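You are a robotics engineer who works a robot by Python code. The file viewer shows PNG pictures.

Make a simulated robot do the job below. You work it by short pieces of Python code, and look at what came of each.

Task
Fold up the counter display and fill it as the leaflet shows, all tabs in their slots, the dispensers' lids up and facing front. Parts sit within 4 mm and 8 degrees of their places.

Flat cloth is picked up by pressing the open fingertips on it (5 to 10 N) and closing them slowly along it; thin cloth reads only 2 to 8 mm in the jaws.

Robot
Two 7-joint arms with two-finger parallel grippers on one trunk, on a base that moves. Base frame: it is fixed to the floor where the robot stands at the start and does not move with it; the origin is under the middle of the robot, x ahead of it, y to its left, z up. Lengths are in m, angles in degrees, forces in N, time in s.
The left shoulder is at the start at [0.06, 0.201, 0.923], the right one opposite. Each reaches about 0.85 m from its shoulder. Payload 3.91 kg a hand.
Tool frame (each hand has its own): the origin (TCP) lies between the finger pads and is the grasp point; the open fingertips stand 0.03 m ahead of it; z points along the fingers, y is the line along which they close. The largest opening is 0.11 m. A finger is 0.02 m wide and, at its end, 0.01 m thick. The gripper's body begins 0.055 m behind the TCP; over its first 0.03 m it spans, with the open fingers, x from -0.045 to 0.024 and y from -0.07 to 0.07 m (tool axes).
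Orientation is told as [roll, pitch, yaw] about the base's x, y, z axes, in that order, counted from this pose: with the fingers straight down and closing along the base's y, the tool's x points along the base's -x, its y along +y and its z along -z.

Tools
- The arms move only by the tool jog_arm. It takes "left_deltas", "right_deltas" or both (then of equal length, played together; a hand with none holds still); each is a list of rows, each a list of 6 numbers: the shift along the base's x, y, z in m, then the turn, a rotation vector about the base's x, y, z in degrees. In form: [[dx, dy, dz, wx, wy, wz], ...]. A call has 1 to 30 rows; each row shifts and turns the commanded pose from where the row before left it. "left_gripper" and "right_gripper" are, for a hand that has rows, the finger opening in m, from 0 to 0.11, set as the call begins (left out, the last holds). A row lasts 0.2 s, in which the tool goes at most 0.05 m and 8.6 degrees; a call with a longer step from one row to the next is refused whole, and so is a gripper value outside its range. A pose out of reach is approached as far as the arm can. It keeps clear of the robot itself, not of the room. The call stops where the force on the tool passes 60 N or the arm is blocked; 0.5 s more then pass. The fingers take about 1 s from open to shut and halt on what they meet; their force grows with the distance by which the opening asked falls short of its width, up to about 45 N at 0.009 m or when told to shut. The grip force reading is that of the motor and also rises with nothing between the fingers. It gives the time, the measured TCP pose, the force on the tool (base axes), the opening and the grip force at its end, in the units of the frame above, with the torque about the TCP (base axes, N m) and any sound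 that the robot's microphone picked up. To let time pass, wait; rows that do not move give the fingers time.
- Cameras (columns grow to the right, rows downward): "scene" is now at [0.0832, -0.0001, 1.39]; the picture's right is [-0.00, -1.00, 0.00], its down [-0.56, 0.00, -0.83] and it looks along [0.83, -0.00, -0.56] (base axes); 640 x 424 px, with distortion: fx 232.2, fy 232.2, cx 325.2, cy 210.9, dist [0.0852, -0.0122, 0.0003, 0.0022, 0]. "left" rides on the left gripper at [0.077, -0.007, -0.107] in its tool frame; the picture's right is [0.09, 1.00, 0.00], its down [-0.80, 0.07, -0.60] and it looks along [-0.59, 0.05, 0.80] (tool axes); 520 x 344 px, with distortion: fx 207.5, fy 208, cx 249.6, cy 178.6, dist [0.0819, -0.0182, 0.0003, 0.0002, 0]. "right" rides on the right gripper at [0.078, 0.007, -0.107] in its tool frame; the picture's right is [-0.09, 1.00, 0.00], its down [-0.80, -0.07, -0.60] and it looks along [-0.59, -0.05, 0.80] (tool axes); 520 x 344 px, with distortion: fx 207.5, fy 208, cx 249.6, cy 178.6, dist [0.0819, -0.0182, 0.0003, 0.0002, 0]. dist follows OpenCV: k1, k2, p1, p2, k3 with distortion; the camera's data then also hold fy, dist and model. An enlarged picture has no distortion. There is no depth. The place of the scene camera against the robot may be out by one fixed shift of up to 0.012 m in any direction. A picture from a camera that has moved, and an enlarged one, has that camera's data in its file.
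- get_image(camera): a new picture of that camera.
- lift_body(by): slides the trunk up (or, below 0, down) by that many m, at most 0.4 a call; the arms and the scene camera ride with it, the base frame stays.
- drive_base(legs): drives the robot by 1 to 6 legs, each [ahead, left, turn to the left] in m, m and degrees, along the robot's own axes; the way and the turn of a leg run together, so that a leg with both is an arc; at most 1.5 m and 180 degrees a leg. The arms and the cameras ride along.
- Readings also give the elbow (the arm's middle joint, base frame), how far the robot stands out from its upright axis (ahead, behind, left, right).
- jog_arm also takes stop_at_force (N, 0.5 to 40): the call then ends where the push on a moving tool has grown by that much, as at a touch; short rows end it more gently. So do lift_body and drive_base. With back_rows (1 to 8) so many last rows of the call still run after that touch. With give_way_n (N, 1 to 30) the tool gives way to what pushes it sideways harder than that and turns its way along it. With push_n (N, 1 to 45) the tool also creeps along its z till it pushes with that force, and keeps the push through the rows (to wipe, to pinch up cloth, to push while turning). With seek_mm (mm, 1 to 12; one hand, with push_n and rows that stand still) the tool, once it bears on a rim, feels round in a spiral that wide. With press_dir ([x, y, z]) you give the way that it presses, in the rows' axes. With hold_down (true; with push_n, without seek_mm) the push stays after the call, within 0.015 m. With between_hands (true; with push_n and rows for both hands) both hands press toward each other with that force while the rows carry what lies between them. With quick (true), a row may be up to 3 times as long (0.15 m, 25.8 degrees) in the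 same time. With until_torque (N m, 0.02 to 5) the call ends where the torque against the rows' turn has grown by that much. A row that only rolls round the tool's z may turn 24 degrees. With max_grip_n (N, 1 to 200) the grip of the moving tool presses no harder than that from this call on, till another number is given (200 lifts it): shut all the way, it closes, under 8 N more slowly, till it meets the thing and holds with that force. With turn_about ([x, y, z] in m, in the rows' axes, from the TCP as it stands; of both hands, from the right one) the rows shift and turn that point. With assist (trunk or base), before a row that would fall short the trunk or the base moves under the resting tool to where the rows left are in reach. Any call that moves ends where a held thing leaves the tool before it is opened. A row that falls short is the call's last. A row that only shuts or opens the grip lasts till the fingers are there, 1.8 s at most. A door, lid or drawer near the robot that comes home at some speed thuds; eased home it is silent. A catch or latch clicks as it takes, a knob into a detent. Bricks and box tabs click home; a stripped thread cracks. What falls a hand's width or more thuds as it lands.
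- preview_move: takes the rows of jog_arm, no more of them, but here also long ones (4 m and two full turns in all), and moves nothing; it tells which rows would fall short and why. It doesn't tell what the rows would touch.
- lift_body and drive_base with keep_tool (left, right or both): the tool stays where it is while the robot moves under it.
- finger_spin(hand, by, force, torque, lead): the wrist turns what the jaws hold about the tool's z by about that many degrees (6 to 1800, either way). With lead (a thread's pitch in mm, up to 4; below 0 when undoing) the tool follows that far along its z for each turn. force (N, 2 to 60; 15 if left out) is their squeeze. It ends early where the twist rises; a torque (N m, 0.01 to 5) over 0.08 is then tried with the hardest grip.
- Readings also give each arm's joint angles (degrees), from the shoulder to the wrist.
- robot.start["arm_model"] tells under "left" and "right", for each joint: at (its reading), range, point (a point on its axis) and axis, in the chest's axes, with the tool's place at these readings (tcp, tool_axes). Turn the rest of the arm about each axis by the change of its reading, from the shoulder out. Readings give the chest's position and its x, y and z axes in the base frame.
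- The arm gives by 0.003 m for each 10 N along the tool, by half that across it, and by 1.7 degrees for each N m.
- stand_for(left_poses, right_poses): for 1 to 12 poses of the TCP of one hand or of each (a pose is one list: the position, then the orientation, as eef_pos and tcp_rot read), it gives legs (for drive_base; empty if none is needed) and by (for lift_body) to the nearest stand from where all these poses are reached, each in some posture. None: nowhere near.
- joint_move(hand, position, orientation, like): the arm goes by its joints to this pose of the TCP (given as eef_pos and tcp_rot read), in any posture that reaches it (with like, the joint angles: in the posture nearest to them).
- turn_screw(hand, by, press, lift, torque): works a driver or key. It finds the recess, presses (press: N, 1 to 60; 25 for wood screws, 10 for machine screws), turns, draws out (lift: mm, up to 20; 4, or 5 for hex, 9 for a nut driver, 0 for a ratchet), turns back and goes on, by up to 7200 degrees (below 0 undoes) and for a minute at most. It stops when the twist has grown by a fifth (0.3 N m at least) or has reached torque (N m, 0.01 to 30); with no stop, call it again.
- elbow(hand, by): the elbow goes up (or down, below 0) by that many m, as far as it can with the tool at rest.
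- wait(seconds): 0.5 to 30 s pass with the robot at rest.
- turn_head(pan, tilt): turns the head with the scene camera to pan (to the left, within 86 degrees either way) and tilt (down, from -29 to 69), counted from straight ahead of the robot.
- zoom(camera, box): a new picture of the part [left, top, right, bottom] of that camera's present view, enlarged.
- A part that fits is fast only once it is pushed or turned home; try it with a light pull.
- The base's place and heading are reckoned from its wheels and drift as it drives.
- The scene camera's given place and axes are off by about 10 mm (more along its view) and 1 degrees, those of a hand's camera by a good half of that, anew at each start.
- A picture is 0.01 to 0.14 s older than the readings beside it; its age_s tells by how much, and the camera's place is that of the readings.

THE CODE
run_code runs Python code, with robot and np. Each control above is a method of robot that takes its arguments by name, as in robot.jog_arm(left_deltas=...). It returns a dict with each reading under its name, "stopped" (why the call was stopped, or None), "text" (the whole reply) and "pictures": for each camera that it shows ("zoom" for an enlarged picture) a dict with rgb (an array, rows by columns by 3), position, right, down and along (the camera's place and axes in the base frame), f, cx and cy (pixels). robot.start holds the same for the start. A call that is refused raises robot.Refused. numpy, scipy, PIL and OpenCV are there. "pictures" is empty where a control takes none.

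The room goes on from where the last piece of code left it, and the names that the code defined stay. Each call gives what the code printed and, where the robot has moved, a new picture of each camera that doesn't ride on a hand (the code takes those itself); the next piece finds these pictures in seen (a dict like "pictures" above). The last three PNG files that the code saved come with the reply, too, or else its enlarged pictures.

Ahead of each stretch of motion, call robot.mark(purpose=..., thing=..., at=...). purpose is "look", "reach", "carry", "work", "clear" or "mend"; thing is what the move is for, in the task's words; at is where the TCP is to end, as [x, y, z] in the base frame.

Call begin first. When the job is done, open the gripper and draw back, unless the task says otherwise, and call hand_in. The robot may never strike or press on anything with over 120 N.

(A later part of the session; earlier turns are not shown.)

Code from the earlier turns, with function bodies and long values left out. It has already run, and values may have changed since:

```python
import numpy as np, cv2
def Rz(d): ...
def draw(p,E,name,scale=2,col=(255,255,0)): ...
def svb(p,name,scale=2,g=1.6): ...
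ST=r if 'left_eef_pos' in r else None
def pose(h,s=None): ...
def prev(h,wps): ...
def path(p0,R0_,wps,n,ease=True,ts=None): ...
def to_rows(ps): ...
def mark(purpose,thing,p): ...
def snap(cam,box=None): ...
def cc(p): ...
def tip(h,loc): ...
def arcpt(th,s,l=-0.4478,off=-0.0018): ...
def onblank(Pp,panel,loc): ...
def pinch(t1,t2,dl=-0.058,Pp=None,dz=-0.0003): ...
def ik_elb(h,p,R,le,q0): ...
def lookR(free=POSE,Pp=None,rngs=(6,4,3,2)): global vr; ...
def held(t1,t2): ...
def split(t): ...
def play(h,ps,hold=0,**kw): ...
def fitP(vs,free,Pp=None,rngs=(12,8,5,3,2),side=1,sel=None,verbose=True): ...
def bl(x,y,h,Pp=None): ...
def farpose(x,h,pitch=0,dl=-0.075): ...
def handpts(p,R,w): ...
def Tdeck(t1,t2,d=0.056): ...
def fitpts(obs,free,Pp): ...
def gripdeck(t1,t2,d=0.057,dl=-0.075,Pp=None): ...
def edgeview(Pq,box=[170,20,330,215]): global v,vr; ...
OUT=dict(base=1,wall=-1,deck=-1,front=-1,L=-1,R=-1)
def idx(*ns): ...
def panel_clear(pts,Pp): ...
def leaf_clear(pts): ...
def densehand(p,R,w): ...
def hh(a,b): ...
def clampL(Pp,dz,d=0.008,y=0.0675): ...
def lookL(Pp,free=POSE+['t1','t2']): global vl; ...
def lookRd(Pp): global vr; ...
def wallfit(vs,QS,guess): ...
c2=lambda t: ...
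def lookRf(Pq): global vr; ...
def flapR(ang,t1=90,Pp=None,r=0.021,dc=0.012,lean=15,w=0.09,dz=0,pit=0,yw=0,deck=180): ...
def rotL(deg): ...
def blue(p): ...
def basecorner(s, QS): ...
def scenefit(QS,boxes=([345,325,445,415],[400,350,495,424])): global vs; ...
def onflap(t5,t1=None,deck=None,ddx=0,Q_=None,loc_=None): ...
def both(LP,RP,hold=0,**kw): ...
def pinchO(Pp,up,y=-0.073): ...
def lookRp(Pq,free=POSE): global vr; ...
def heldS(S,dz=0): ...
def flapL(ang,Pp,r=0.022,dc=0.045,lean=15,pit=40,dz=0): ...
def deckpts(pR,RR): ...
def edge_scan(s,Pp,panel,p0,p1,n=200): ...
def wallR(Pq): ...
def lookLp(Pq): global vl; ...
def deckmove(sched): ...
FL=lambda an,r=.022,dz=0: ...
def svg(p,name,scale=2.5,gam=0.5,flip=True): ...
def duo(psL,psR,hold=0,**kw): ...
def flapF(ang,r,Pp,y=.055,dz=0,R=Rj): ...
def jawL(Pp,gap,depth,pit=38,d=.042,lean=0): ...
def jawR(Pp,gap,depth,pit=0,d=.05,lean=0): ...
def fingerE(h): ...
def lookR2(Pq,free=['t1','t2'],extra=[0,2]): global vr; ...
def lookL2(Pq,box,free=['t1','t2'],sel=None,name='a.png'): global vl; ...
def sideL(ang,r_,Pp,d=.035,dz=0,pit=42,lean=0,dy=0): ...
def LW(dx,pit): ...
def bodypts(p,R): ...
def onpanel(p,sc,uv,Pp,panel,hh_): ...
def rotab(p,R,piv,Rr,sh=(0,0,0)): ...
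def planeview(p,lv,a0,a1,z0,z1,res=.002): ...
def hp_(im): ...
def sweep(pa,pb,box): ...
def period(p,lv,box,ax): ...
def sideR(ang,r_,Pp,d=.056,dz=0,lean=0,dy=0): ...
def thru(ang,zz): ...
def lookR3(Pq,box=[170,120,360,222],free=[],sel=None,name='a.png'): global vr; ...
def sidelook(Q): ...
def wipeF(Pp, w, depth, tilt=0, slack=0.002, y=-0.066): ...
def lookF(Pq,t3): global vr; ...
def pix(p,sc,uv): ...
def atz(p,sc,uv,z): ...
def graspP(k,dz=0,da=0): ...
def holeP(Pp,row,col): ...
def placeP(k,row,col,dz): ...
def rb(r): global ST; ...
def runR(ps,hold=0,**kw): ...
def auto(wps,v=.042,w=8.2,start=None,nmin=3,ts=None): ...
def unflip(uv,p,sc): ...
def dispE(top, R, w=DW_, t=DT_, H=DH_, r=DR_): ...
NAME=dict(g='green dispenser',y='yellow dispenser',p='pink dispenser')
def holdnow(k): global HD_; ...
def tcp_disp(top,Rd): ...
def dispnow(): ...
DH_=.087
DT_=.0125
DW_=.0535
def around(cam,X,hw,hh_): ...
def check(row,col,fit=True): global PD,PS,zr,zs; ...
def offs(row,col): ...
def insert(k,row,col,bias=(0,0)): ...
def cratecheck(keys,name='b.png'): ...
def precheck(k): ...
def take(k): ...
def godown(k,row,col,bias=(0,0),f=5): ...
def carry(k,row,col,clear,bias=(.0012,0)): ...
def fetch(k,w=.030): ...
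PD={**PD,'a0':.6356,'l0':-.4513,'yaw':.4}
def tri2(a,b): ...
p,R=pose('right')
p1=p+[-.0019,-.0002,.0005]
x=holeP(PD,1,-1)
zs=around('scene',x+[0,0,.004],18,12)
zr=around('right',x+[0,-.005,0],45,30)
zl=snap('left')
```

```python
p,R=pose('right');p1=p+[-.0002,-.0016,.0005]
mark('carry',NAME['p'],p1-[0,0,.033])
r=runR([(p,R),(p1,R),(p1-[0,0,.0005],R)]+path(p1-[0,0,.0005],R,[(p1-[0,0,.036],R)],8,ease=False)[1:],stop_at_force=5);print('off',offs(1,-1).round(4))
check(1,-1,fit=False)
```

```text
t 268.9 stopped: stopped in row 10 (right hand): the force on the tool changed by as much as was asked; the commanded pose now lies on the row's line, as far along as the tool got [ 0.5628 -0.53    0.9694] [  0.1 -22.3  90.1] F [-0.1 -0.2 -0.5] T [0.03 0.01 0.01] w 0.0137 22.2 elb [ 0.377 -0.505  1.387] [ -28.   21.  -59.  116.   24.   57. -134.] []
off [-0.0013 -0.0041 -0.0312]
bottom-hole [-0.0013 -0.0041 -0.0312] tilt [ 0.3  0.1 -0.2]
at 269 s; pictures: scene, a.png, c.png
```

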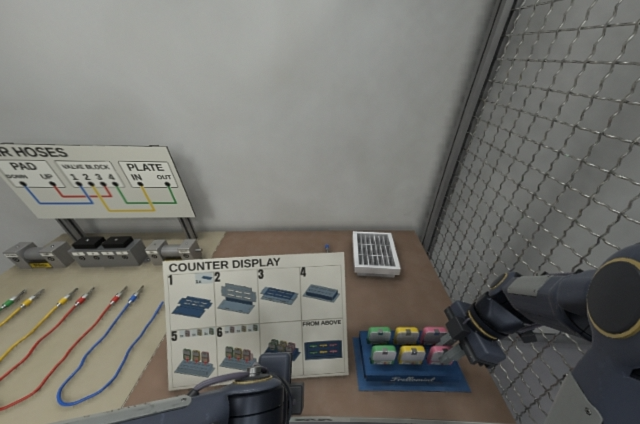

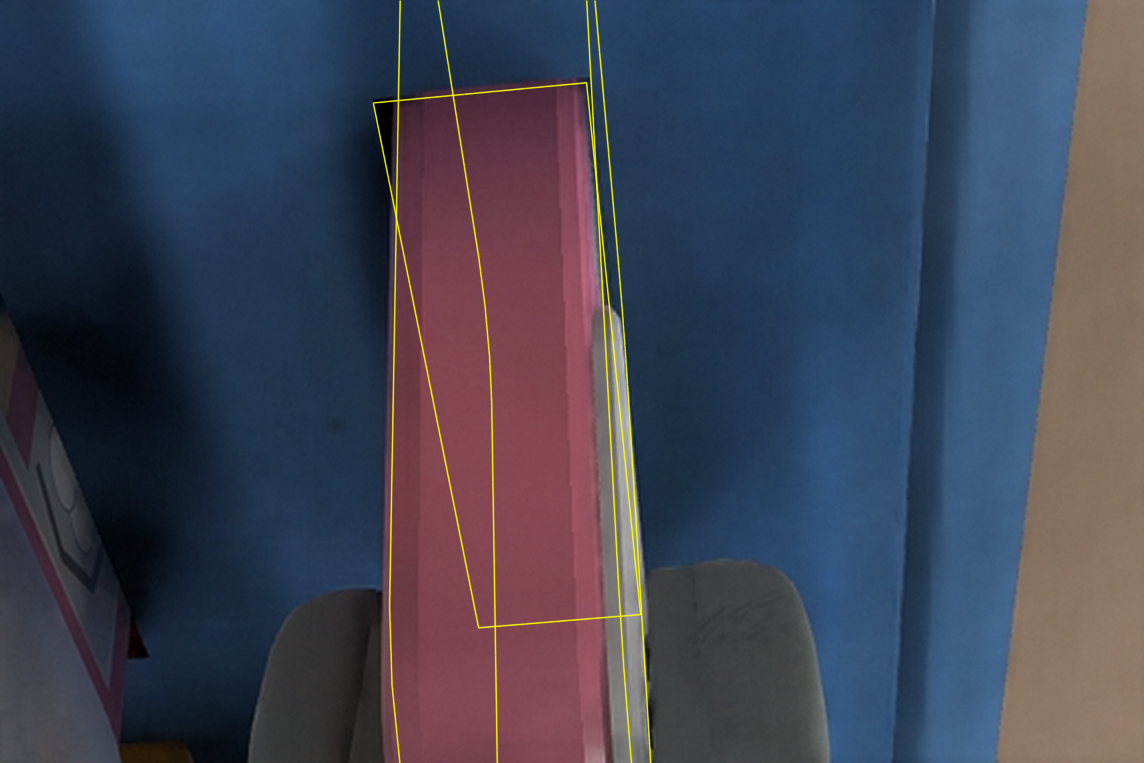

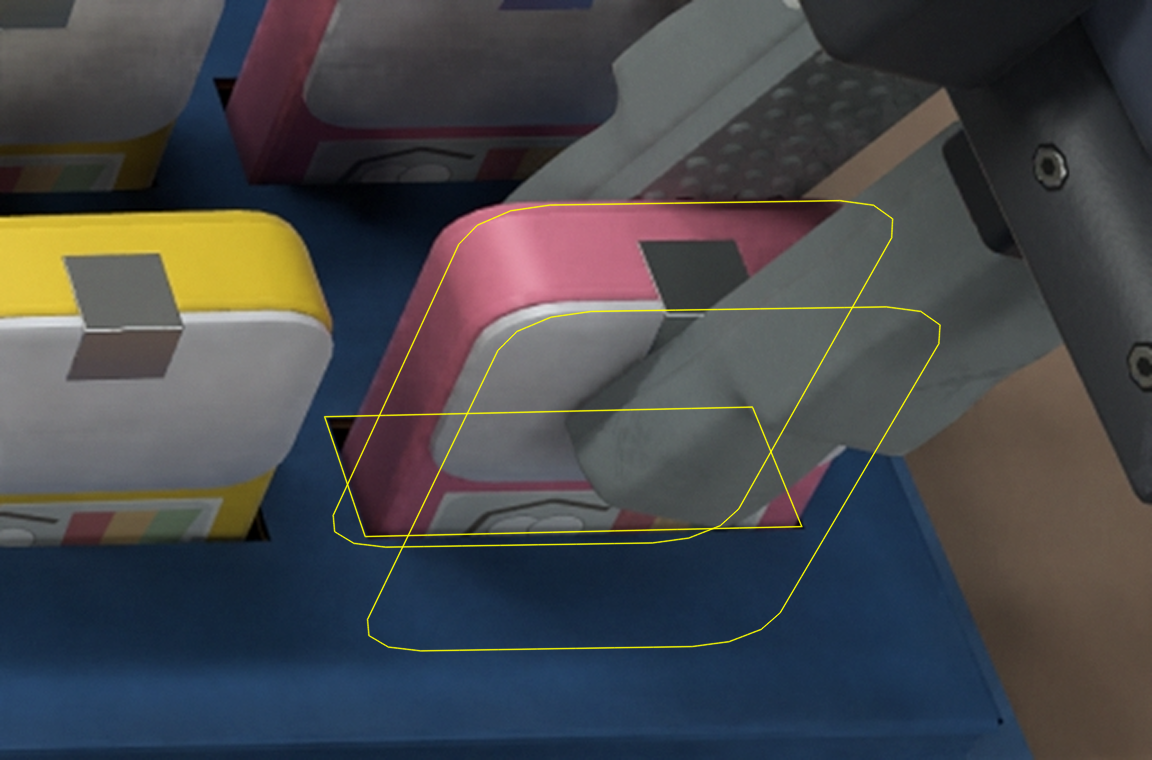

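```python
p,R=pose('right')
e=p+[-.045,-.012,.135]
ps=auto([(p+[0,0,.035],R),(p+[-.001,0,.062],R),(e,R)],v=.035)
ps=[ps[0]]*2+ps
rows=to_rows(ps)
pv=robot.preview_move(right_deltas=rows);print(pv['text'],len(rows))
print(np.array([q[0]-p for q in ps]).round(4))
```

```text
every row is in reach 8
[[ 0.      0.      0.    ]
 [ 0.      0.      0.    ]
 [ 0.      0.      0.    ]
 [ 0.      0.      0.0106]
 [-0.0001  0.      0.0424]
 [-0.0026 -0.0003  0.0731]
 [-0.0147 -0.0035  0.1012]
 [-0.0361 -0.0095  0.1271]
 [-0.045  -0.012   0.135 ]]
at 269 s; pictures: scene
```

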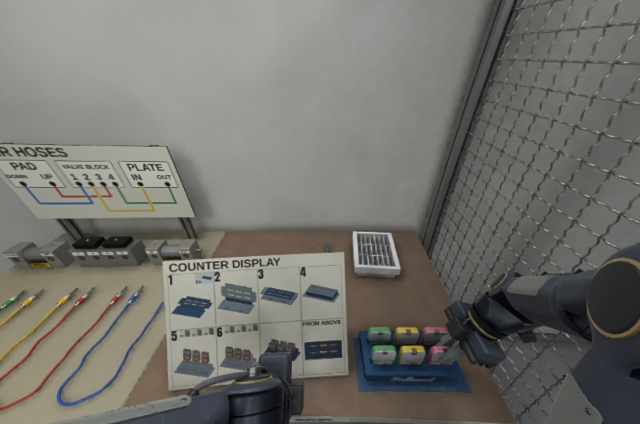

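```python
mark('clear','counter display',e)
r=robot.jog_arm(right_deltas=rows,left_deltas=[[0.]*6]*len(rows),right_gripper=.030,left_gripper=.03);rb(r)
z=snap('scene',[350,315,480,401]);svg(z,'a.png',2,.75,False)
z2=snap('scene',[160,248,355,395]);svg(z2,'b.png',2,1,False)
rr=snap('right');svg(rr,'c.png',2.2,.75,False)
```

```text
t 271.7 stopped: None [ 0.5165 -0.5428  1.1038] [  0.1 -22.3  90.1] F [-0.5  0.4 -0.3] T [ 0.    0.06 -0.01] w 0.0296 0.0 elb [ 0.213 -0.621  1.358] [-50. -14. -57. 110. -10.  79. -94.] []
at 272 s; pictures: scene, a.png, b.png, c.png
```

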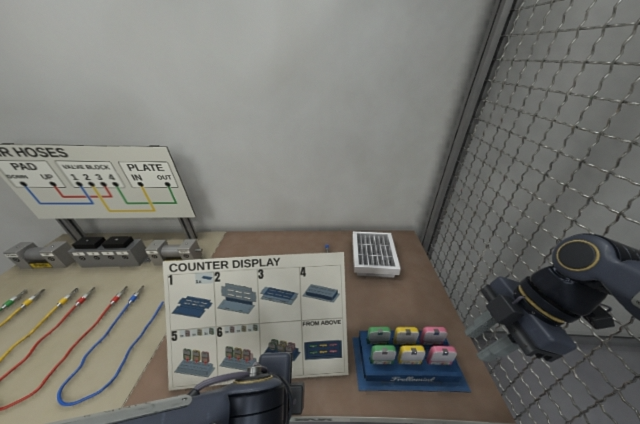

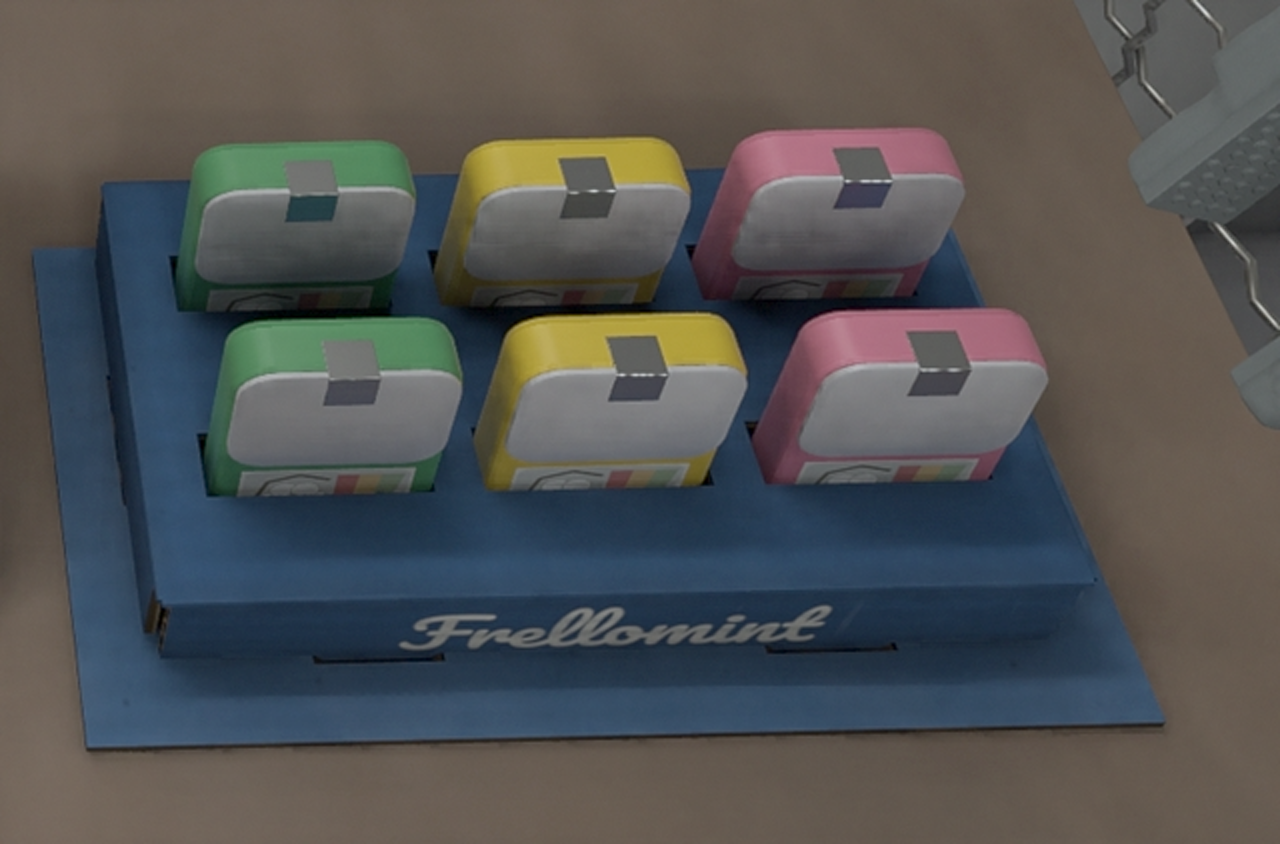

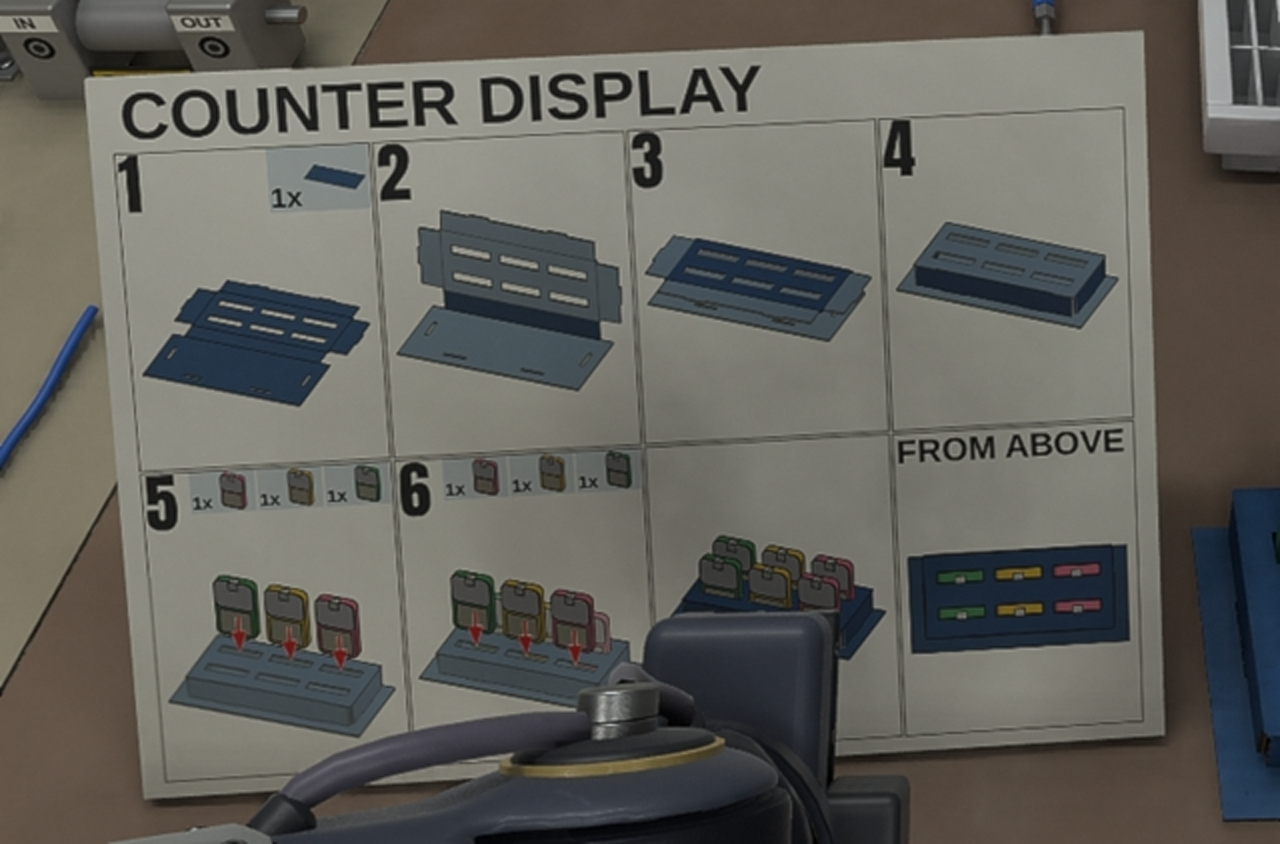

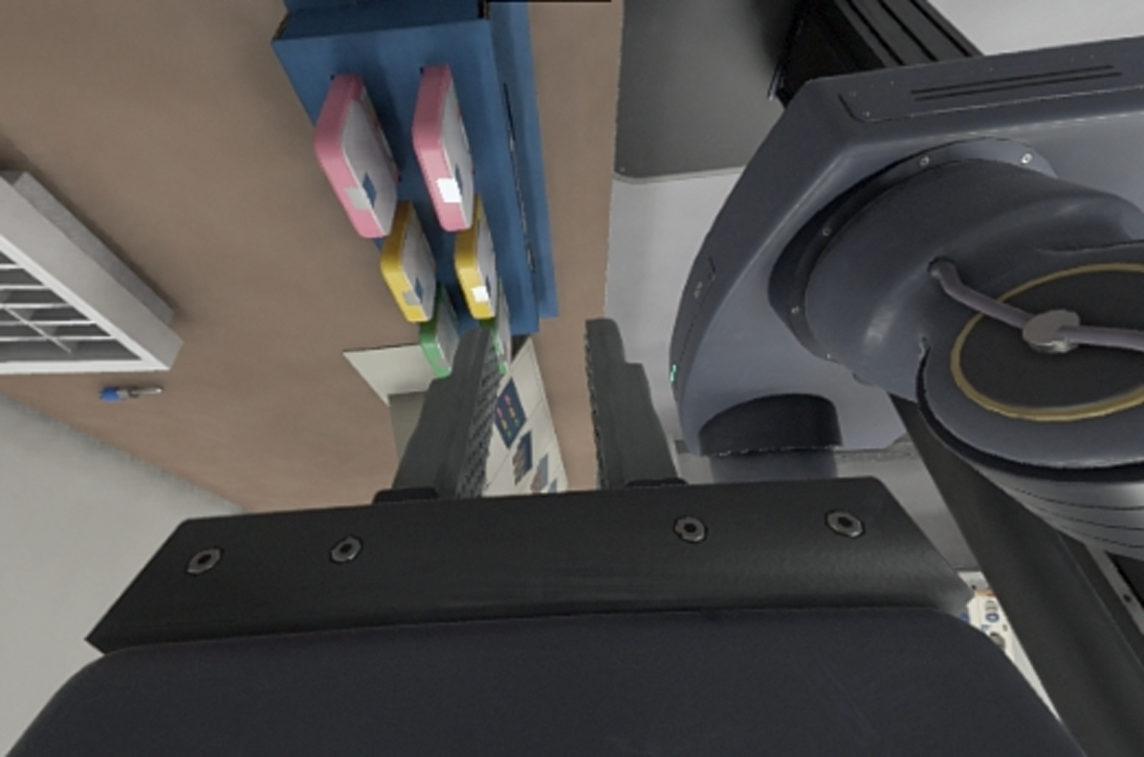

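```python
PS=fitP([cc(z)],['a0','l0','yaw'],PD,rngs=(5,3,2,1),side=OUT,sel=idx('deck')+[0,1])
Rd=Rz(PS['yaw']+90)
E=np.concatenate([dispE(holeP(PS,r_,c_)+[0,0,DH_-.0312],Rd,DW_,DT_,DH_-.0312) for r_ in(0,1) for c_ in(1,0,-1)])
draw(cc(z),E,'a.png',2)
for (r_,c_),uv in zip([(0,1),(0,0),(0,-1),(1,1),(1,0),(1,-1)],[(314,194),(591,190),(866,181),(354,377),(641,372),(944,367)]):
    h_=holeP(PS,r_,c_);print(r_,c_,(atz(z,2,uv,h_[2]+DH_-.0312)-h_).round(4))
svg(snap('scene',[352,345,402,392]),'b.png',2,.6,False)
svg(snap('right',[110,0,270,106]),'c.png',2.2,.7,False)
print(ST['left_gripper_width'],ST['right_gripper_width'])
```

```text
{'a0': 0.6341, 'l0': -0.4516, 'yaw': 0.3521} 0.19 157
0 1 [-0.0081 -0.0008  0.0558]
0 0 [-0.0086 -0.0006  0.0558]
0 -1 [-0.0078 -0.0003  0.0558]
1 1 [-0.007  -0.001   0.0558]
1 0 [-0.0073  0.001   0.0558]
1 -1 [-0.0077 -0.0007  0.0558]
0.0299 0.0296
at 272 s; pictures: a.png, b.png, c.png
```

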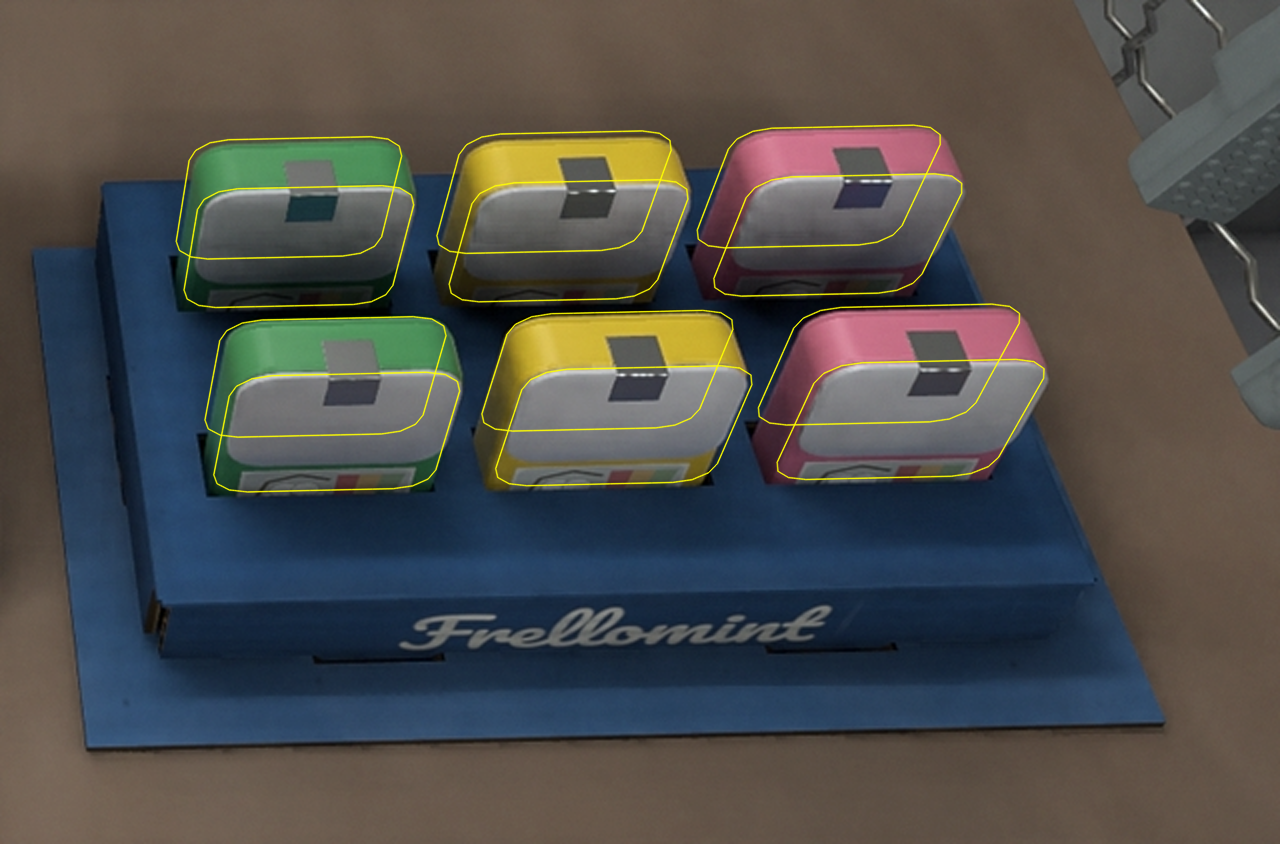

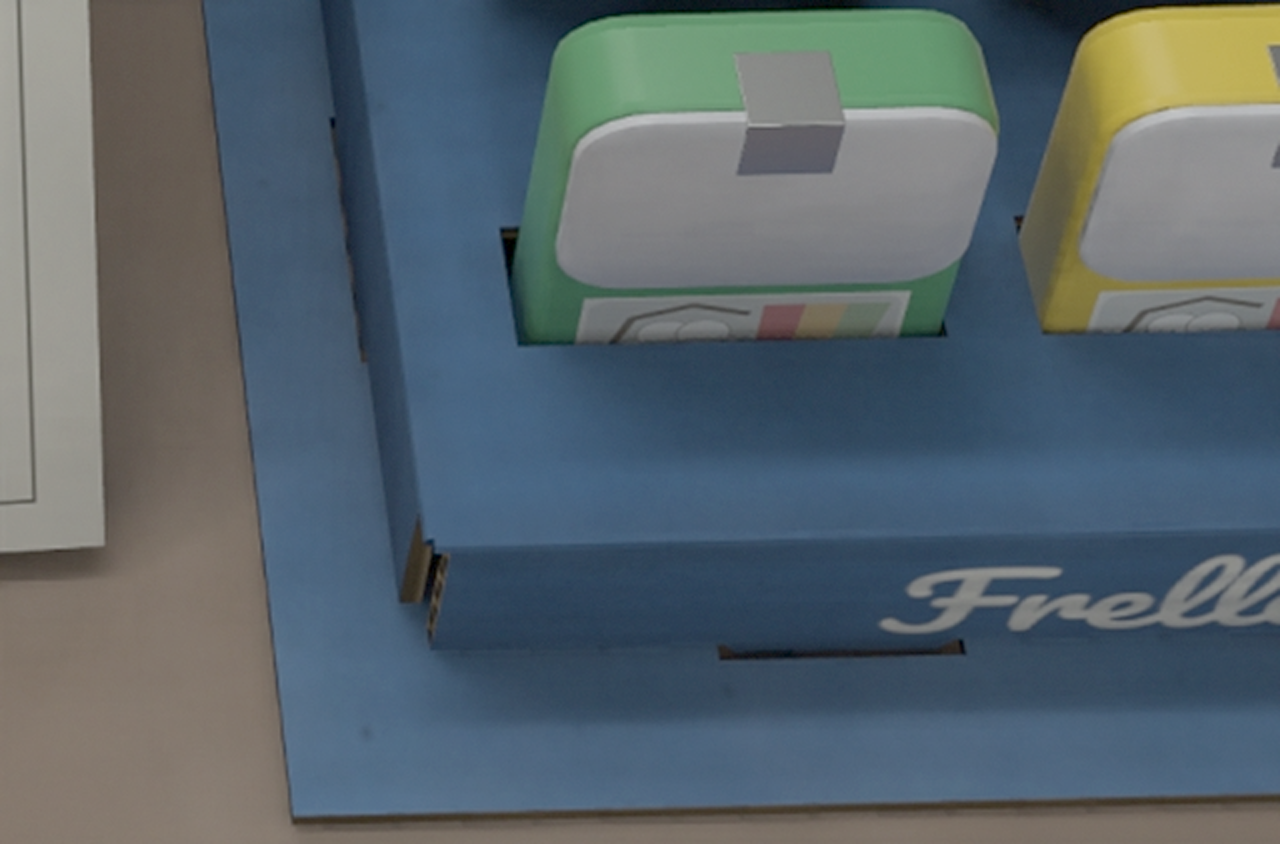

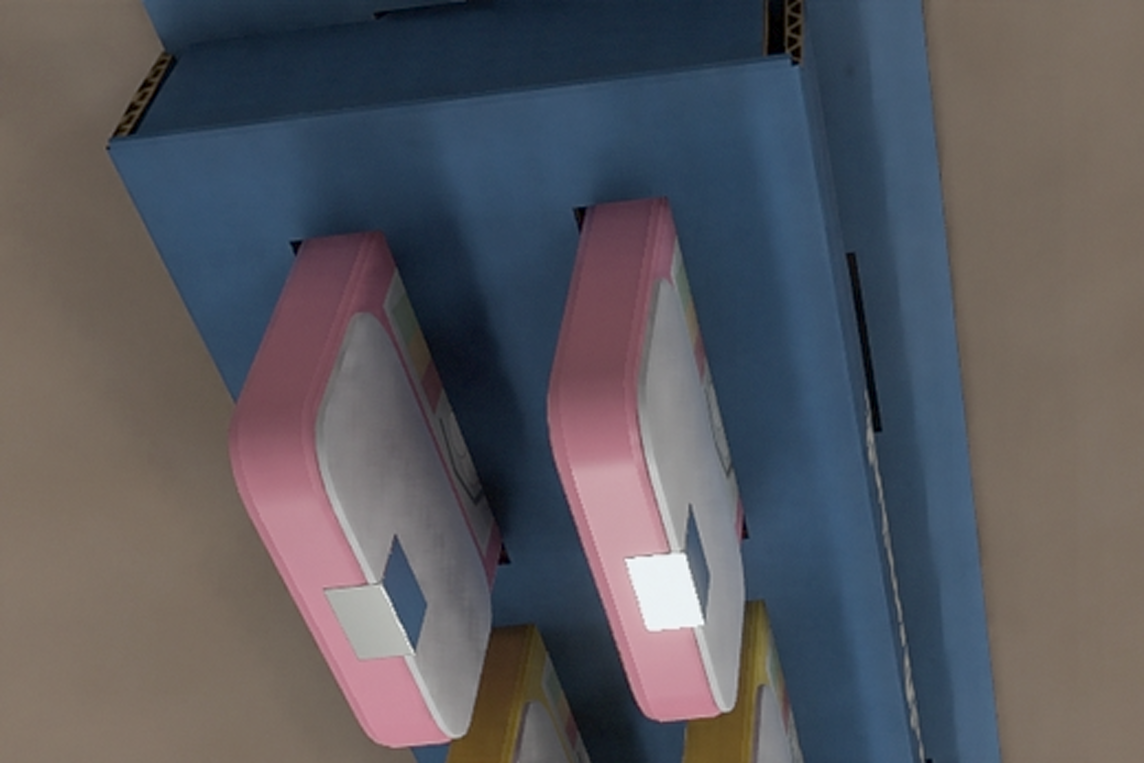

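Request:
hand_in()

```text
Handed in.
```

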